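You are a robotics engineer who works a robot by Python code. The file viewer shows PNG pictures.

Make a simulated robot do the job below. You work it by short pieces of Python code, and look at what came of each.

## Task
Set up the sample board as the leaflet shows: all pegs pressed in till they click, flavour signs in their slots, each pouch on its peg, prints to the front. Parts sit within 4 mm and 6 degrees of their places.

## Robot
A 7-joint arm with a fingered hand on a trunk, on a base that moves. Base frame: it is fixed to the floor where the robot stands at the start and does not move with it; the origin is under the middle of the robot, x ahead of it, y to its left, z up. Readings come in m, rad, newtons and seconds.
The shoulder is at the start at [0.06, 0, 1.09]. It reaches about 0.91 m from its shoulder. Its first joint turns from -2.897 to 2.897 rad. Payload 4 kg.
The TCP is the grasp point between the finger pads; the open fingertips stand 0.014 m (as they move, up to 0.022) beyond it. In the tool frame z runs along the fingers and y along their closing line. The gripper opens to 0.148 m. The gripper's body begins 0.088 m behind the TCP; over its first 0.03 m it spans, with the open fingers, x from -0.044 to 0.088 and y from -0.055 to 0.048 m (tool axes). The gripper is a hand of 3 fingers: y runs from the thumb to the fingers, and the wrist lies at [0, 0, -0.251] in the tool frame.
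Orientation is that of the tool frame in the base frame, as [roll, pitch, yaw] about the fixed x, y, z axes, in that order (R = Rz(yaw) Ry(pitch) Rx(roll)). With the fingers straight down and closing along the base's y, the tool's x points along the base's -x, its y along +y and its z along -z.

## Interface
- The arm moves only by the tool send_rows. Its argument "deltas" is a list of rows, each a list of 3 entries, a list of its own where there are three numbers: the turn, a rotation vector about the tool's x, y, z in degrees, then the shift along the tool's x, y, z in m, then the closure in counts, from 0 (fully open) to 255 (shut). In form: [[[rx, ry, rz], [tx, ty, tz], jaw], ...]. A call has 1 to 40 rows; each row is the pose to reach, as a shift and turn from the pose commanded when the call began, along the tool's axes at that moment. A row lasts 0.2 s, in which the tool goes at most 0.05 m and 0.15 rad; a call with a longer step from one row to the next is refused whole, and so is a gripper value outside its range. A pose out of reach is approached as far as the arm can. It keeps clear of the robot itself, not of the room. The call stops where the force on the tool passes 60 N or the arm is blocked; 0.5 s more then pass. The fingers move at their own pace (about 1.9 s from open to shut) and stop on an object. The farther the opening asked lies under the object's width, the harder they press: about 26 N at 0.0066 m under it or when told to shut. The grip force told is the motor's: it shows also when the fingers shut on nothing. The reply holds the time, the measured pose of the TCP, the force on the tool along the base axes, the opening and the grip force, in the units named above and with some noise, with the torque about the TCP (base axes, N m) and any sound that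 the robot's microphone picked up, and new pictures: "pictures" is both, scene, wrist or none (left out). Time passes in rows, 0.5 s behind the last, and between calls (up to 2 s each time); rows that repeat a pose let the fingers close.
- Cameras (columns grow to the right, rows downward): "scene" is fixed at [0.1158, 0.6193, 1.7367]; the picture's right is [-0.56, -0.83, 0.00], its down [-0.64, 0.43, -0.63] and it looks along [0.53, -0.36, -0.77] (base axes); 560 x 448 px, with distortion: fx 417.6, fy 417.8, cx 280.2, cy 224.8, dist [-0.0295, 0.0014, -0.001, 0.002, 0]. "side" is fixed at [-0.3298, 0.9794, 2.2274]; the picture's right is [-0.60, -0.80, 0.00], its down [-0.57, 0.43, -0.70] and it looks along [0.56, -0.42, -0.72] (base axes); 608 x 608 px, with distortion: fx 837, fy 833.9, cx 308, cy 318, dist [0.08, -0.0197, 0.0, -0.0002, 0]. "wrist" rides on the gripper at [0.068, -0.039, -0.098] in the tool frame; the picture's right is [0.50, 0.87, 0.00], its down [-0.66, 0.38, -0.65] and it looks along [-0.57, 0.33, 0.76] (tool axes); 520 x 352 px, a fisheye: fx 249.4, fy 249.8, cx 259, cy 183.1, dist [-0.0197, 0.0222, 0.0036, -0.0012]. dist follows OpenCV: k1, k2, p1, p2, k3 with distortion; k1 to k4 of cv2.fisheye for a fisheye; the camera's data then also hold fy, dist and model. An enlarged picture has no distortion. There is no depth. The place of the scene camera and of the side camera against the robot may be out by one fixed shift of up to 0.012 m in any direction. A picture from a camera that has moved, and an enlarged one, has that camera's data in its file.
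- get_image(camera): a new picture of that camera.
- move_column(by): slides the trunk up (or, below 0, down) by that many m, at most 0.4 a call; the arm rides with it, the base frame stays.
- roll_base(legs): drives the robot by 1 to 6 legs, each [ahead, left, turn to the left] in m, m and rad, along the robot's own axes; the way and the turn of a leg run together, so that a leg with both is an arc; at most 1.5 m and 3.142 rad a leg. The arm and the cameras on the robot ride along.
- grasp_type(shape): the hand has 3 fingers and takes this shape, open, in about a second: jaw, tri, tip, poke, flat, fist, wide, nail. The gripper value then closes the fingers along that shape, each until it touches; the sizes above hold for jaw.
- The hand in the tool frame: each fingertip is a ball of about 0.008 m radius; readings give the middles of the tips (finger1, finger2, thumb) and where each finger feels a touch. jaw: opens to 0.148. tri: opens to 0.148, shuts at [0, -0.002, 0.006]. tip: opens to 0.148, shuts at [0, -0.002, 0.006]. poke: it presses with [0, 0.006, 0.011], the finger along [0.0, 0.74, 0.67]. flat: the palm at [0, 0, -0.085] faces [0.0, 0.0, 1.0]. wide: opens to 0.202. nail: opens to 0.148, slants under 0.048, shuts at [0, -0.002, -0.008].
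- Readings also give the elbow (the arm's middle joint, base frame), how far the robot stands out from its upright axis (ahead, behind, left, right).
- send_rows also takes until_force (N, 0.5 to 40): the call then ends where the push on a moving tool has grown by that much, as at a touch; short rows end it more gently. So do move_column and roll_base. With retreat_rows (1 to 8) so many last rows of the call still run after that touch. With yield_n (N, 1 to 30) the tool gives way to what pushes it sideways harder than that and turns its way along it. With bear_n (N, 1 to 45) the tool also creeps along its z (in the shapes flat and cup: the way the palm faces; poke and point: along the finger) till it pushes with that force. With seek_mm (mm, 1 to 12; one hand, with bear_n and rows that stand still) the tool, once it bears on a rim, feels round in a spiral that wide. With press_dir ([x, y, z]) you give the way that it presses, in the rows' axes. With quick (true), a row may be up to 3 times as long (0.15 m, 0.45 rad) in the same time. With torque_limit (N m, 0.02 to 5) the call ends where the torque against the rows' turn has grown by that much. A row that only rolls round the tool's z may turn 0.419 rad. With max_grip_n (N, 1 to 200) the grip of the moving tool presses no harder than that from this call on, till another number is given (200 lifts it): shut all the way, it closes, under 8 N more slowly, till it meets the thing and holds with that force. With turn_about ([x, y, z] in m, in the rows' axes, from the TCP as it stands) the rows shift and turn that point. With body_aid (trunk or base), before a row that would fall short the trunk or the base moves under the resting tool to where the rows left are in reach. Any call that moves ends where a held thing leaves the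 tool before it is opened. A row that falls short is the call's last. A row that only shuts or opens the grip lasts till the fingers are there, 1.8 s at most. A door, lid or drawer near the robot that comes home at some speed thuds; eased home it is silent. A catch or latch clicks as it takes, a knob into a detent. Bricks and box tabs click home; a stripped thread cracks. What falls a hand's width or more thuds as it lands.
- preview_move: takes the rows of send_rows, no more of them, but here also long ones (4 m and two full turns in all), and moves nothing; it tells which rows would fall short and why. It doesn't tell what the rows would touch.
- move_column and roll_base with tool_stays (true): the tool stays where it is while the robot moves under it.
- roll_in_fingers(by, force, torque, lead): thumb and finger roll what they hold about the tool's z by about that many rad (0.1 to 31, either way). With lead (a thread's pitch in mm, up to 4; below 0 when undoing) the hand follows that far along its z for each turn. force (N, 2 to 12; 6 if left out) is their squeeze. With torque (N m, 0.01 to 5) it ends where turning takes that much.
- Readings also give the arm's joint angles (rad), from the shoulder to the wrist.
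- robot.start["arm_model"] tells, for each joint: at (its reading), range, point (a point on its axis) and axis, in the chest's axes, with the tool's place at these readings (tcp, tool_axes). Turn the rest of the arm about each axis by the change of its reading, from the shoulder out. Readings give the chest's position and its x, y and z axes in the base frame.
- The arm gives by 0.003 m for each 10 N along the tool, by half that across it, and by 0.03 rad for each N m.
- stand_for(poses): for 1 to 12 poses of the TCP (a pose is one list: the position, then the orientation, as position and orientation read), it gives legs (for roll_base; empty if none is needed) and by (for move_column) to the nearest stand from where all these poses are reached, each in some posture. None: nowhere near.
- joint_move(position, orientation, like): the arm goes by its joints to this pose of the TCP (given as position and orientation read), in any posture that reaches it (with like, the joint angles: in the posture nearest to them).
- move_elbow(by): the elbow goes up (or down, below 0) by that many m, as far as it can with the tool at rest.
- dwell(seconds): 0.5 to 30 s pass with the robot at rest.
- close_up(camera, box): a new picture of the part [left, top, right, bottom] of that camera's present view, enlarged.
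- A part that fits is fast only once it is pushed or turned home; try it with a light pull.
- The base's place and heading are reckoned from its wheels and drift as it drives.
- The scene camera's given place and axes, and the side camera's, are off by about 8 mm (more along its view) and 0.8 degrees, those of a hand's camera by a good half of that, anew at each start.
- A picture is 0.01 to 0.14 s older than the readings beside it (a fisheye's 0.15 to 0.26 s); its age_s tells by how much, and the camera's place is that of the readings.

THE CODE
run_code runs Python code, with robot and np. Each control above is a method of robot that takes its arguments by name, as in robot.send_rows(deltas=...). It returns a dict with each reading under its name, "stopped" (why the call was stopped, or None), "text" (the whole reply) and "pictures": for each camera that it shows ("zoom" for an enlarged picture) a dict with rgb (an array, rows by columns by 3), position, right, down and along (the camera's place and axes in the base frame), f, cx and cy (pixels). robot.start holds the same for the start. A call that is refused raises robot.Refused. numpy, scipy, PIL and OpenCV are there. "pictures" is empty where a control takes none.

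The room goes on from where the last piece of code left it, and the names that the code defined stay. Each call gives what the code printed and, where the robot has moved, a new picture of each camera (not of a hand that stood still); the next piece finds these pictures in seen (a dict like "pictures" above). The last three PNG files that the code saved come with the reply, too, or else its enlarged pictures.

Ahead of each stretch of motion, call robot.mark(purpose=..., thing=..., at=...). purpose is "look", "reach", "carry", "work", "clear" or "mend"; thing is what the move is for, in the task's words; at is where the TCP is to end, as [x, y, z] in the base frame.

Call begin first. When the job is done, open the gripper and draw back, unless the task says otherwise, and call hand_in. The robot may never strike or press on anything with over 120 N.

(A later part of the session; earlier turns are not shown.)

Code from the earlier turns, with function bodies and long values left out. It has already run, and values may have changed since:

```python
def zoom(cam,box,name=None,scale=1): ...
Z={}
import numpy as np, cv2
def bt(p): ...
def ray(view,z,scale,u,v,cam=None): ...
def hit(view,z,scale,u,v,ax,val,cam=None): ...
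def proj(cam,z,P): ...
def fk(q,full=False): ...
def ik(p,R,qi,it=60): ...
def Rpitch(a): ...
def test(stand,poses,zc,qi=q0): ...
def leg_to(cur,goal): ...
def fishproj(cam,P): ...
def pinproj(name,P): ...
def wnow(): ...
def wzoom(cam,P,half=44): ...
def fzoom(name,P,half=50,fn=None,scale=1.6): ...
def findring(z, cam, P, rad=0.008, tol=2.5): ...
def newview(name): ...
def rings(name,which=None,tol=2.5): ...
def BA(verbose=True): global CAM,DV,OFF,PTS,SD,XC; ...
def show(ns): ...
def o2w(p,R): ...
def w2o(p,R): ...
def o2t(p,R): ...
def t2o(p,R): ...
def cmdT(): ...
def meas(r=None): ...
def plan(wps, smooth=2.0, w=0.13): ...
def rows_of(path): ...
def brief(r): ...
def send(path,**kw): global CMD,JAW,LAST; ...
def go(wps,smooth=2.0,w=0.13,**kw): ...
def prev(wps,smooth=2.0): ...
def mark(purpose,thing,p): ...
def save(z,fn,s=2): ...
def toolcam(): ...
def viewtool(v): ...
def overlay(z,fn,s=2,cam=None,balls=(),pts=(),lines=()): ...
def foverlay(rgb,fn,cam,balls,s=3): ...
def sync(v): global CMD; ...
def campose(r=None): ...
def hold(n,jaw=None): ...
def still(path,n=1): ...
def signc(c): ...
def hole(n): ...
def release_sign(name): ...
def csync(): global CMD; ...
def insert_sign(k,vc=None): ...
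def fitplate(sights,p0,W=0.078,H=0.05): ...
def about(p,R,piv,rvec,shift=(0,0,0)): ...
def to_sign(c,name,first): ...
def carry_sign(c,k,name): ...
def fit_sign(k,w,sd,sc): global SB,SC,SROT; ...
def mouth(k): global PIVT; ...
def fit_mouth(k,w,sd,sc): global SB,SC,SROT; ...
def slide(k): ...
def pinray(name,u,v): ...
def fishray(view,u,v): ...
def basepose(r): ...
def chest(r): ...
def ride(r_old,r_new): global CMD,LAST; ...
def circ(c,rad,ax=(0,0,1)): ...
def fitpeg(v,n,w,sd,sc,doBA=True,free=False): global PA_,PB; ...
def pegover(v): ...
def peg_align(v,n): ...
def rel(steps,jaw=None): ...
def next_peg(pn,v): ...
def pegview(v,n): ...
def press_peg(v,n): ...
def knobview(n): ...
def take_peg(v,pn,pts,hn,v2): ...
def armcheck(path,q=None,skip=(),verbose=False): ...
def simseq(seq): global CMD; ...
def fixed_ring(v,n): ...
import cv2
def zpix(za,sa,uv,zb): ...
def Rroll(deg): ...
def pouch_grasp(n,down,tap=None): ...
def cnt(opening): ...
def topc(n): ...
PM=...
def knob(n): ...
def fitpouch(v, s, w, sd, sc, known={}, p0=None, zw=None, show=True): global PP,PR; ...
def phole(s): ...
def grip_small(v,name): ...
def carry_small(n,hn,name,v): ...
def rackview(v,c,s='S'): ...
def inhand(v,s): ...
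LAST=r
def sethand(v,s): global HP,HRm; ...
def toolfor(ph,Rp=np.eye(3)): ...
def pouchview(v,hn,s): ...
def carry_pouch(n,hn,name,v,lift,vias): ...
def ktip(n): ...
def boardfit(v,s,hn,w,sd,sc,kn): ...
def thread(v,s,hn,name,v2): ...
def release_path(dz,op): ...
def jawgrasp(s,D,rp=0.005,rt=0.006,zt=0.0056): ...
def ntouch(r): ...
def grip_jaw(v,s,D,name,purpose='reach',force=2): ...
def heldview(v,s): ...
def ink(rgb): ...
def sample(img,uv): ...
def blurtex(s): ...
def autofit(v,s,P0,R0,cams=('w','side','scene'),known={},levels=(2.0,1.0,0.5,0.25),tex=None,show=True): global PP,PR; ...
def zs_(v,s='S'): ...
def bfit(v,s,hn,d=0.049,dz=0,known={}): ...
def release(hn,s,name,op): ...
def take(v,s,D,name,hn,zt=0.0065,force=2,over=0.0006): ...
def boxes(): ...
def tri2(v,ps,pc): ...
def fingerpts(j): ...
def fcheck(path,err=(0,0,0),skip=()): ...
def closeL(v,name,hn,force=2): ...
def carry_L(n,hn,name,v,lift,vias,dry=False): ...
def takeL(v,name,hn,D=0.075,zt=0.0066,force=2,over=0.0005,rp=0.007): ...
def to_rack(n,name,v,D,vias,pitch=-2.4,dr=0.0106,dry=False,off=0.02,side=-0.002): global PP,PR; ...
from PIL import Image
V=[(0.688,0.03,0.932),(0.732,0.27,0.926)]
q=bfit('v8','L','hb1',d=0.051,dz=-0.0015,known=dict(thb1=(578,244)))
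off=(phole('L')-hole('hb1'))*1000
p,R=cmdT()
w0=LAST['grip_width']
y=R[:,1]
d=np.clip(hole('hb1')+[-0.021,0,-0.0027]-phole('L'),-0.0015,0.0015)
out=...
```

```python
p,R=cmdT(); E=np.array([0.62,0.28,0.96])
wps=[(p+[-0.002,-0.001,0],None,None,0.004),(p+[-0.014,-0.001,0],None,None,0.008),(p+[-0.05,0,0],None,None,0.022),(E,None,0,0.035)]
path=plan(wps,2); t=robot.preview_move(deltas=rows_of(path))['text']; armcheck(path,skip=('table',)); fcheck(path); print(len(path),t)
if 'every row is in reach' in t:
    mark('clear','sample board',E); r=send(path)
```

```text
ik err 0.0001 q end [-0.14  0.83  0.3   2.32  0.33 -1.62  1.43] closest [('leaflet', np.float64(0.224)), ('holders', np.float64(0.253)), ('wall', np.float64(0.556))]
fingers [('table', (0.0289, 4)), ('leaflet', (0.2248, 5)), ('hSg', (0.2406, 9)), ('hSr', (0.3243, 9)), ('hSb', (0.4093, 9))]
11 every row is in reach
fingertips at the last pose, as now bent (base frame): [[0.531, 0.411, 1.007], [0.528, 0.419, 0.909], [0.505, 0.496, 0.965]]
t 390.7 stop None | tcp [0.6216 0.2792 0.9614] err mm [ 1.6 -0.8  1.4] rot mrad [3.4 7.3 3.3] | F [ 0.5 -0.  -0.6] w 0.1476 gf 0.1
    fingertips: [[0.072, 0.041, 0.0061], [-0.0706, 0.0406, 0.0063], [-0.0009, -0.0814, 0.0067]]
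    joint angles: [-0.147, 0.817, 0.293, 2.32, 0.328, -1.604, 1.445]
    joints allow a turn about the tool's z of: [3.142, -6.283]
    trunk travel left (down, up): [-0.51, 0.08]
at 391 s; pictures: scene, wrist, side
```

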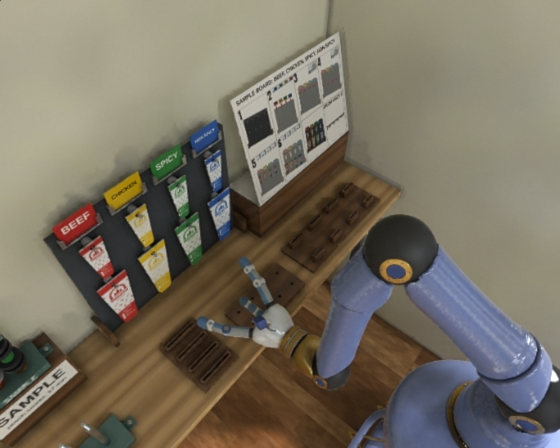

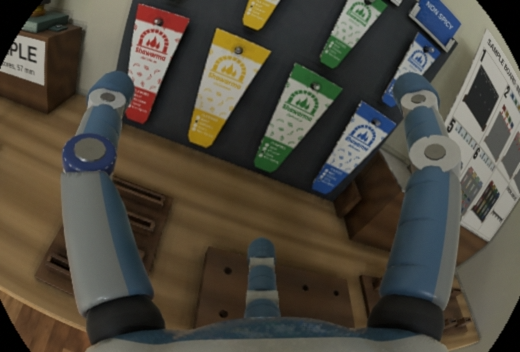

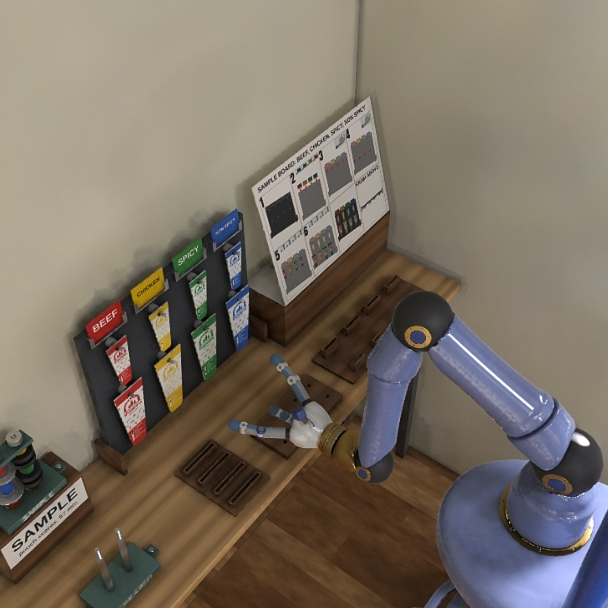

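```python
newview('fin'); Z['fin']=zoom('wrist',[150,0,400,250])
for s,pre,dz,half in (('S','ht',-0.03,28),('L','hb',-0.045,40)):
    for k in range(4):
        hn=pre+str(k); c=bt(hole(hn)+[-0.021,0,dz])
        Z['finside']=fzoom('side',c,half); Z['finscene']=fzoom('scene',c,half)
        P0=hole(hn)+[-0.021,0,-0.003]-(np.array(PM[s]['h'])+[0.0015,0,0])
        print(hn,end=' '); autofit('fin',s,P0,np.eye(3),cams=('side','scene'),show=False,levels=(2.0,1.0,0.5)); print('    hole from peg foot mm',np.round((phole(s)-hole(hn))*1000,1))
zoom('side',[55,195,315,455],'a.png',1.7)
zoom('side',[245,90,425,310],'b.png',1.7)
zoom('scene',[30,110,280,340],'c.png',1.9);
```

```text
ht0 match [0.98, 0.99] top [0.8332 0.4241 1.1092] roll,pitch,yaw [-1.4  -0.53  0.01] cam shift [0. 0. 0. 0. 0. 0.]
    hole from peg foot mm [-21.1   0.6  -2.6]
ht1 match [0.97, 0.98] top [0.8334 0.3163 1.1089] roll,pitch,yaw [-1.37 -0.59 -0.72] cam shift [0. 0. 0. 0. 0. 0.]
    hole from peg foot mm [-20.9   0.9  -2.9]
ht2 match [0.97, 0.98] top [0.834  0.2059 1.109 ] roll,pitch,yaw [ 0.82 -0.37  1.29] cam shift [0. 0. 0. 0. 0. 0.]
    hole from peg foot mm [-20.4  -0.8  -2.8]
ht3 match [0.97, 0.97] top [0.8341 0.099  1.1086] roll,pitch,yaw [-0.49 -1.04 -0.16] cam shift [0. 0. 0. 0. 0. 0.]
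    hole from peg foot mm [-20.1   0.1  -3.3]
hb0 match [0.98, 0.99] top [0.833  0.4233 0.9781] roll,pitch,yaw [ 0.08 -0.8   0.  ] cam shift [0. 0. 0. 0. 0. 0.]
    hole from peg foot mm [-21.1   0.1  -2.7]
hb1 match [0.98, 0.98] top [0.8333 0.3145 0.978 ] roll,pitch,yaw [ 0.44 -0.56  0.34] cam shift [0. 0. 0. 0. 0. 0.]
    hole from peg foot mm [-21.   -0.5  -2.8]
hb2 match [0.98, 0.97] top [0.8333 0.2073 0.9784] roll,pitch,yaw [-0.11 -0.19 -0.45] cam shift [0. 0. 0. 0. 0. 0.]
    hole from peg foot mm [-21.    0.4  -2.4]
hb3 match [0.98, 0.96] top [0.8336 0.0987 0.9783] roll,pitch,yaw [-0.1  -0.11 -0.57] cam shift [0. 0. 0. 0. 0. 0.]
    hole from peg foot mm [-20.8  -0.1  -2.4]
at 391 s; pictures: a.png, b.png, c.png
```

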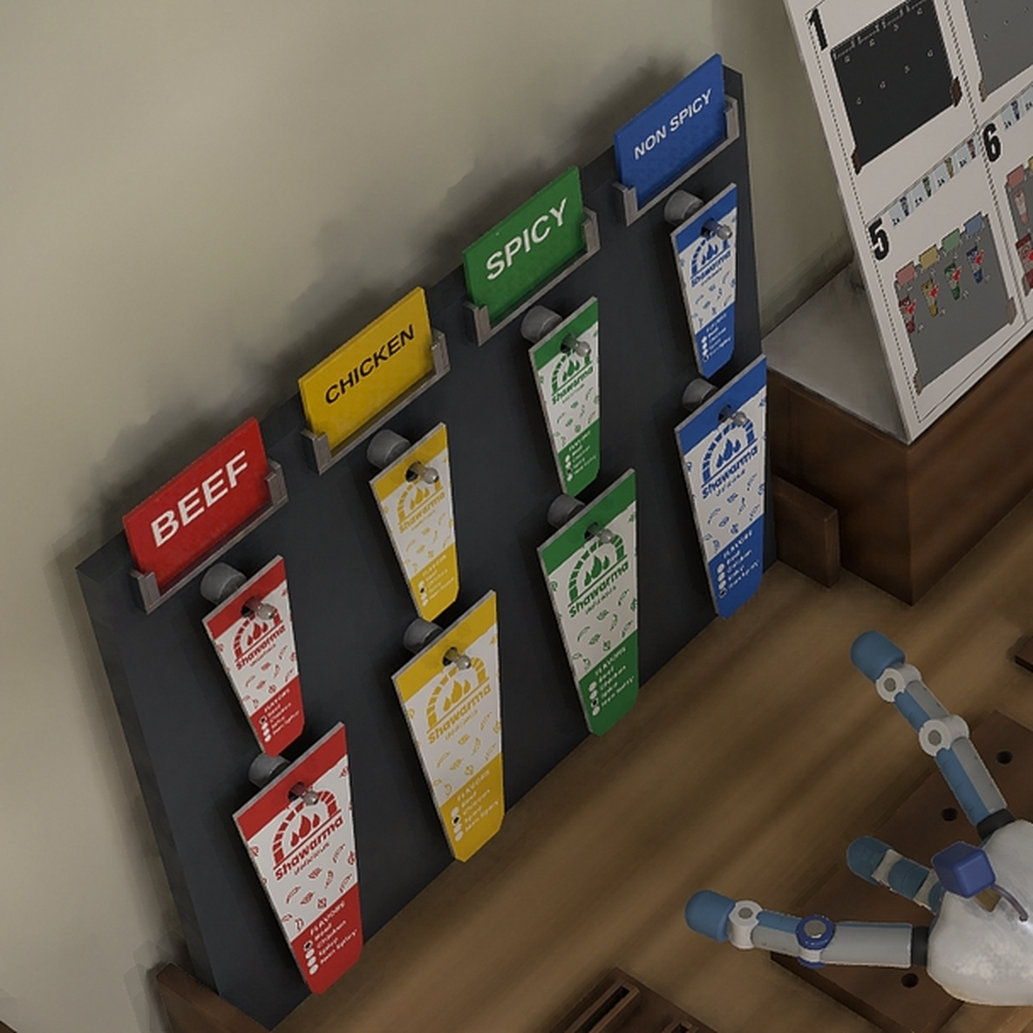

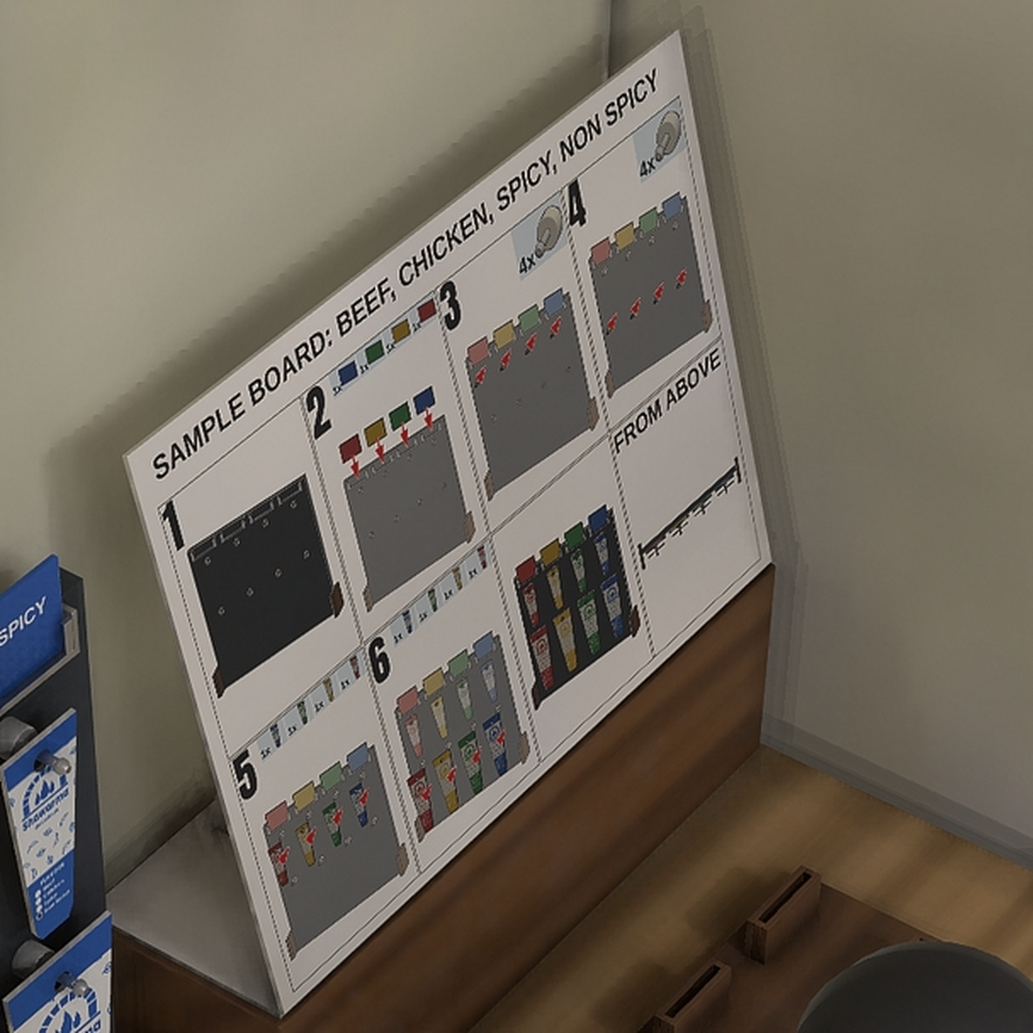

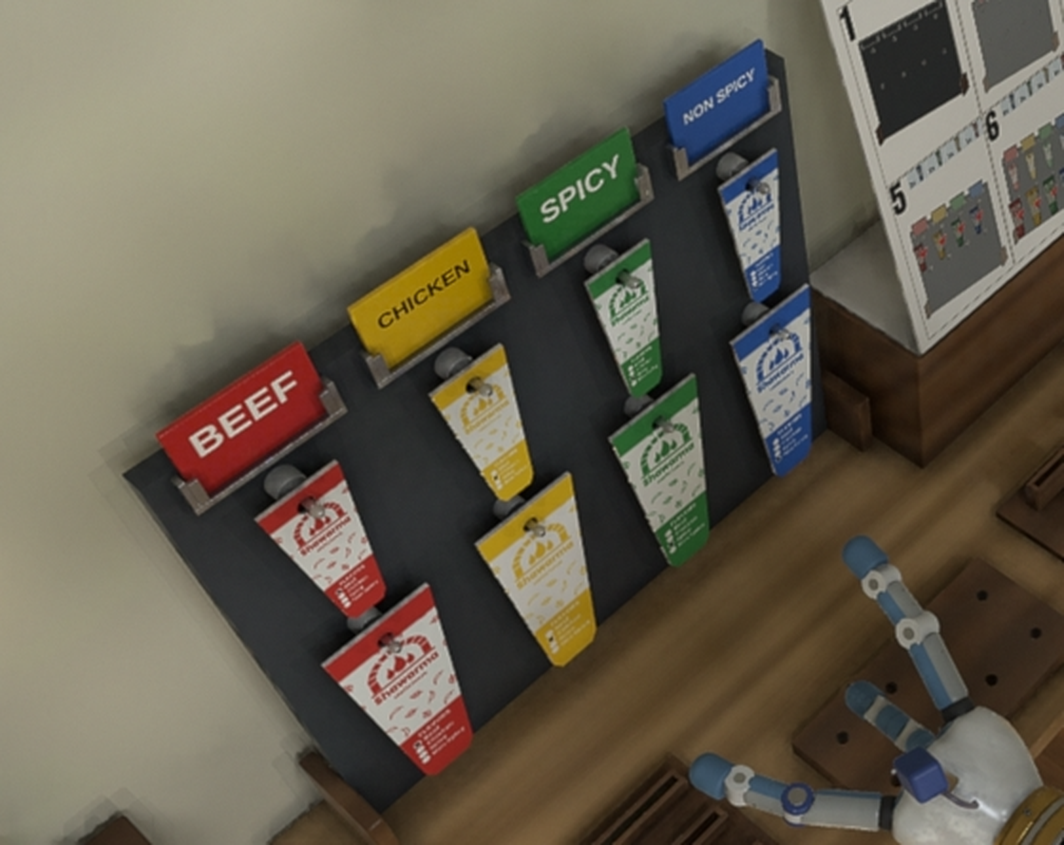

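```python
a=robot.start['pictures']['side']['rgb']; b=robot.get_image(camera='side')['pictures']['side']['rgb']
af=cv2.GaussianBlur(a,(0,0),1).astype(float); bf=cv2.GaussianBlur(b,(0,0),1).astype(float); bf*=np.median(af/np.maximum(bf,1))
d=np.uint8(np.clip(np.abs(af-bf).max(2)*4,0,255))
Image.fromarray(np.hstack([a,b,np.dstack([d]*3)])).save('a.png')
```

```text
at 391 s; pictures: a.png
```

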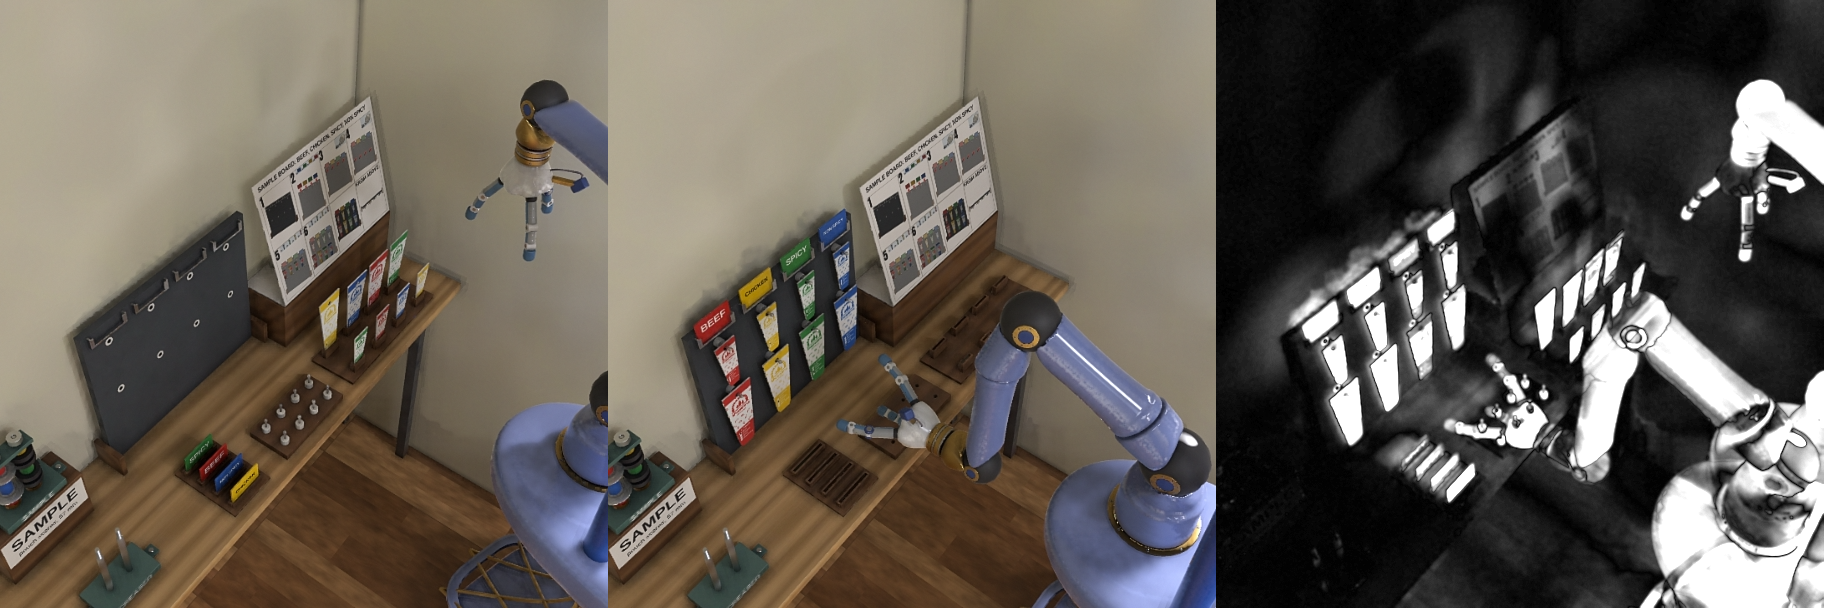

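Request:
hand_in()

```text
Handed in.
```

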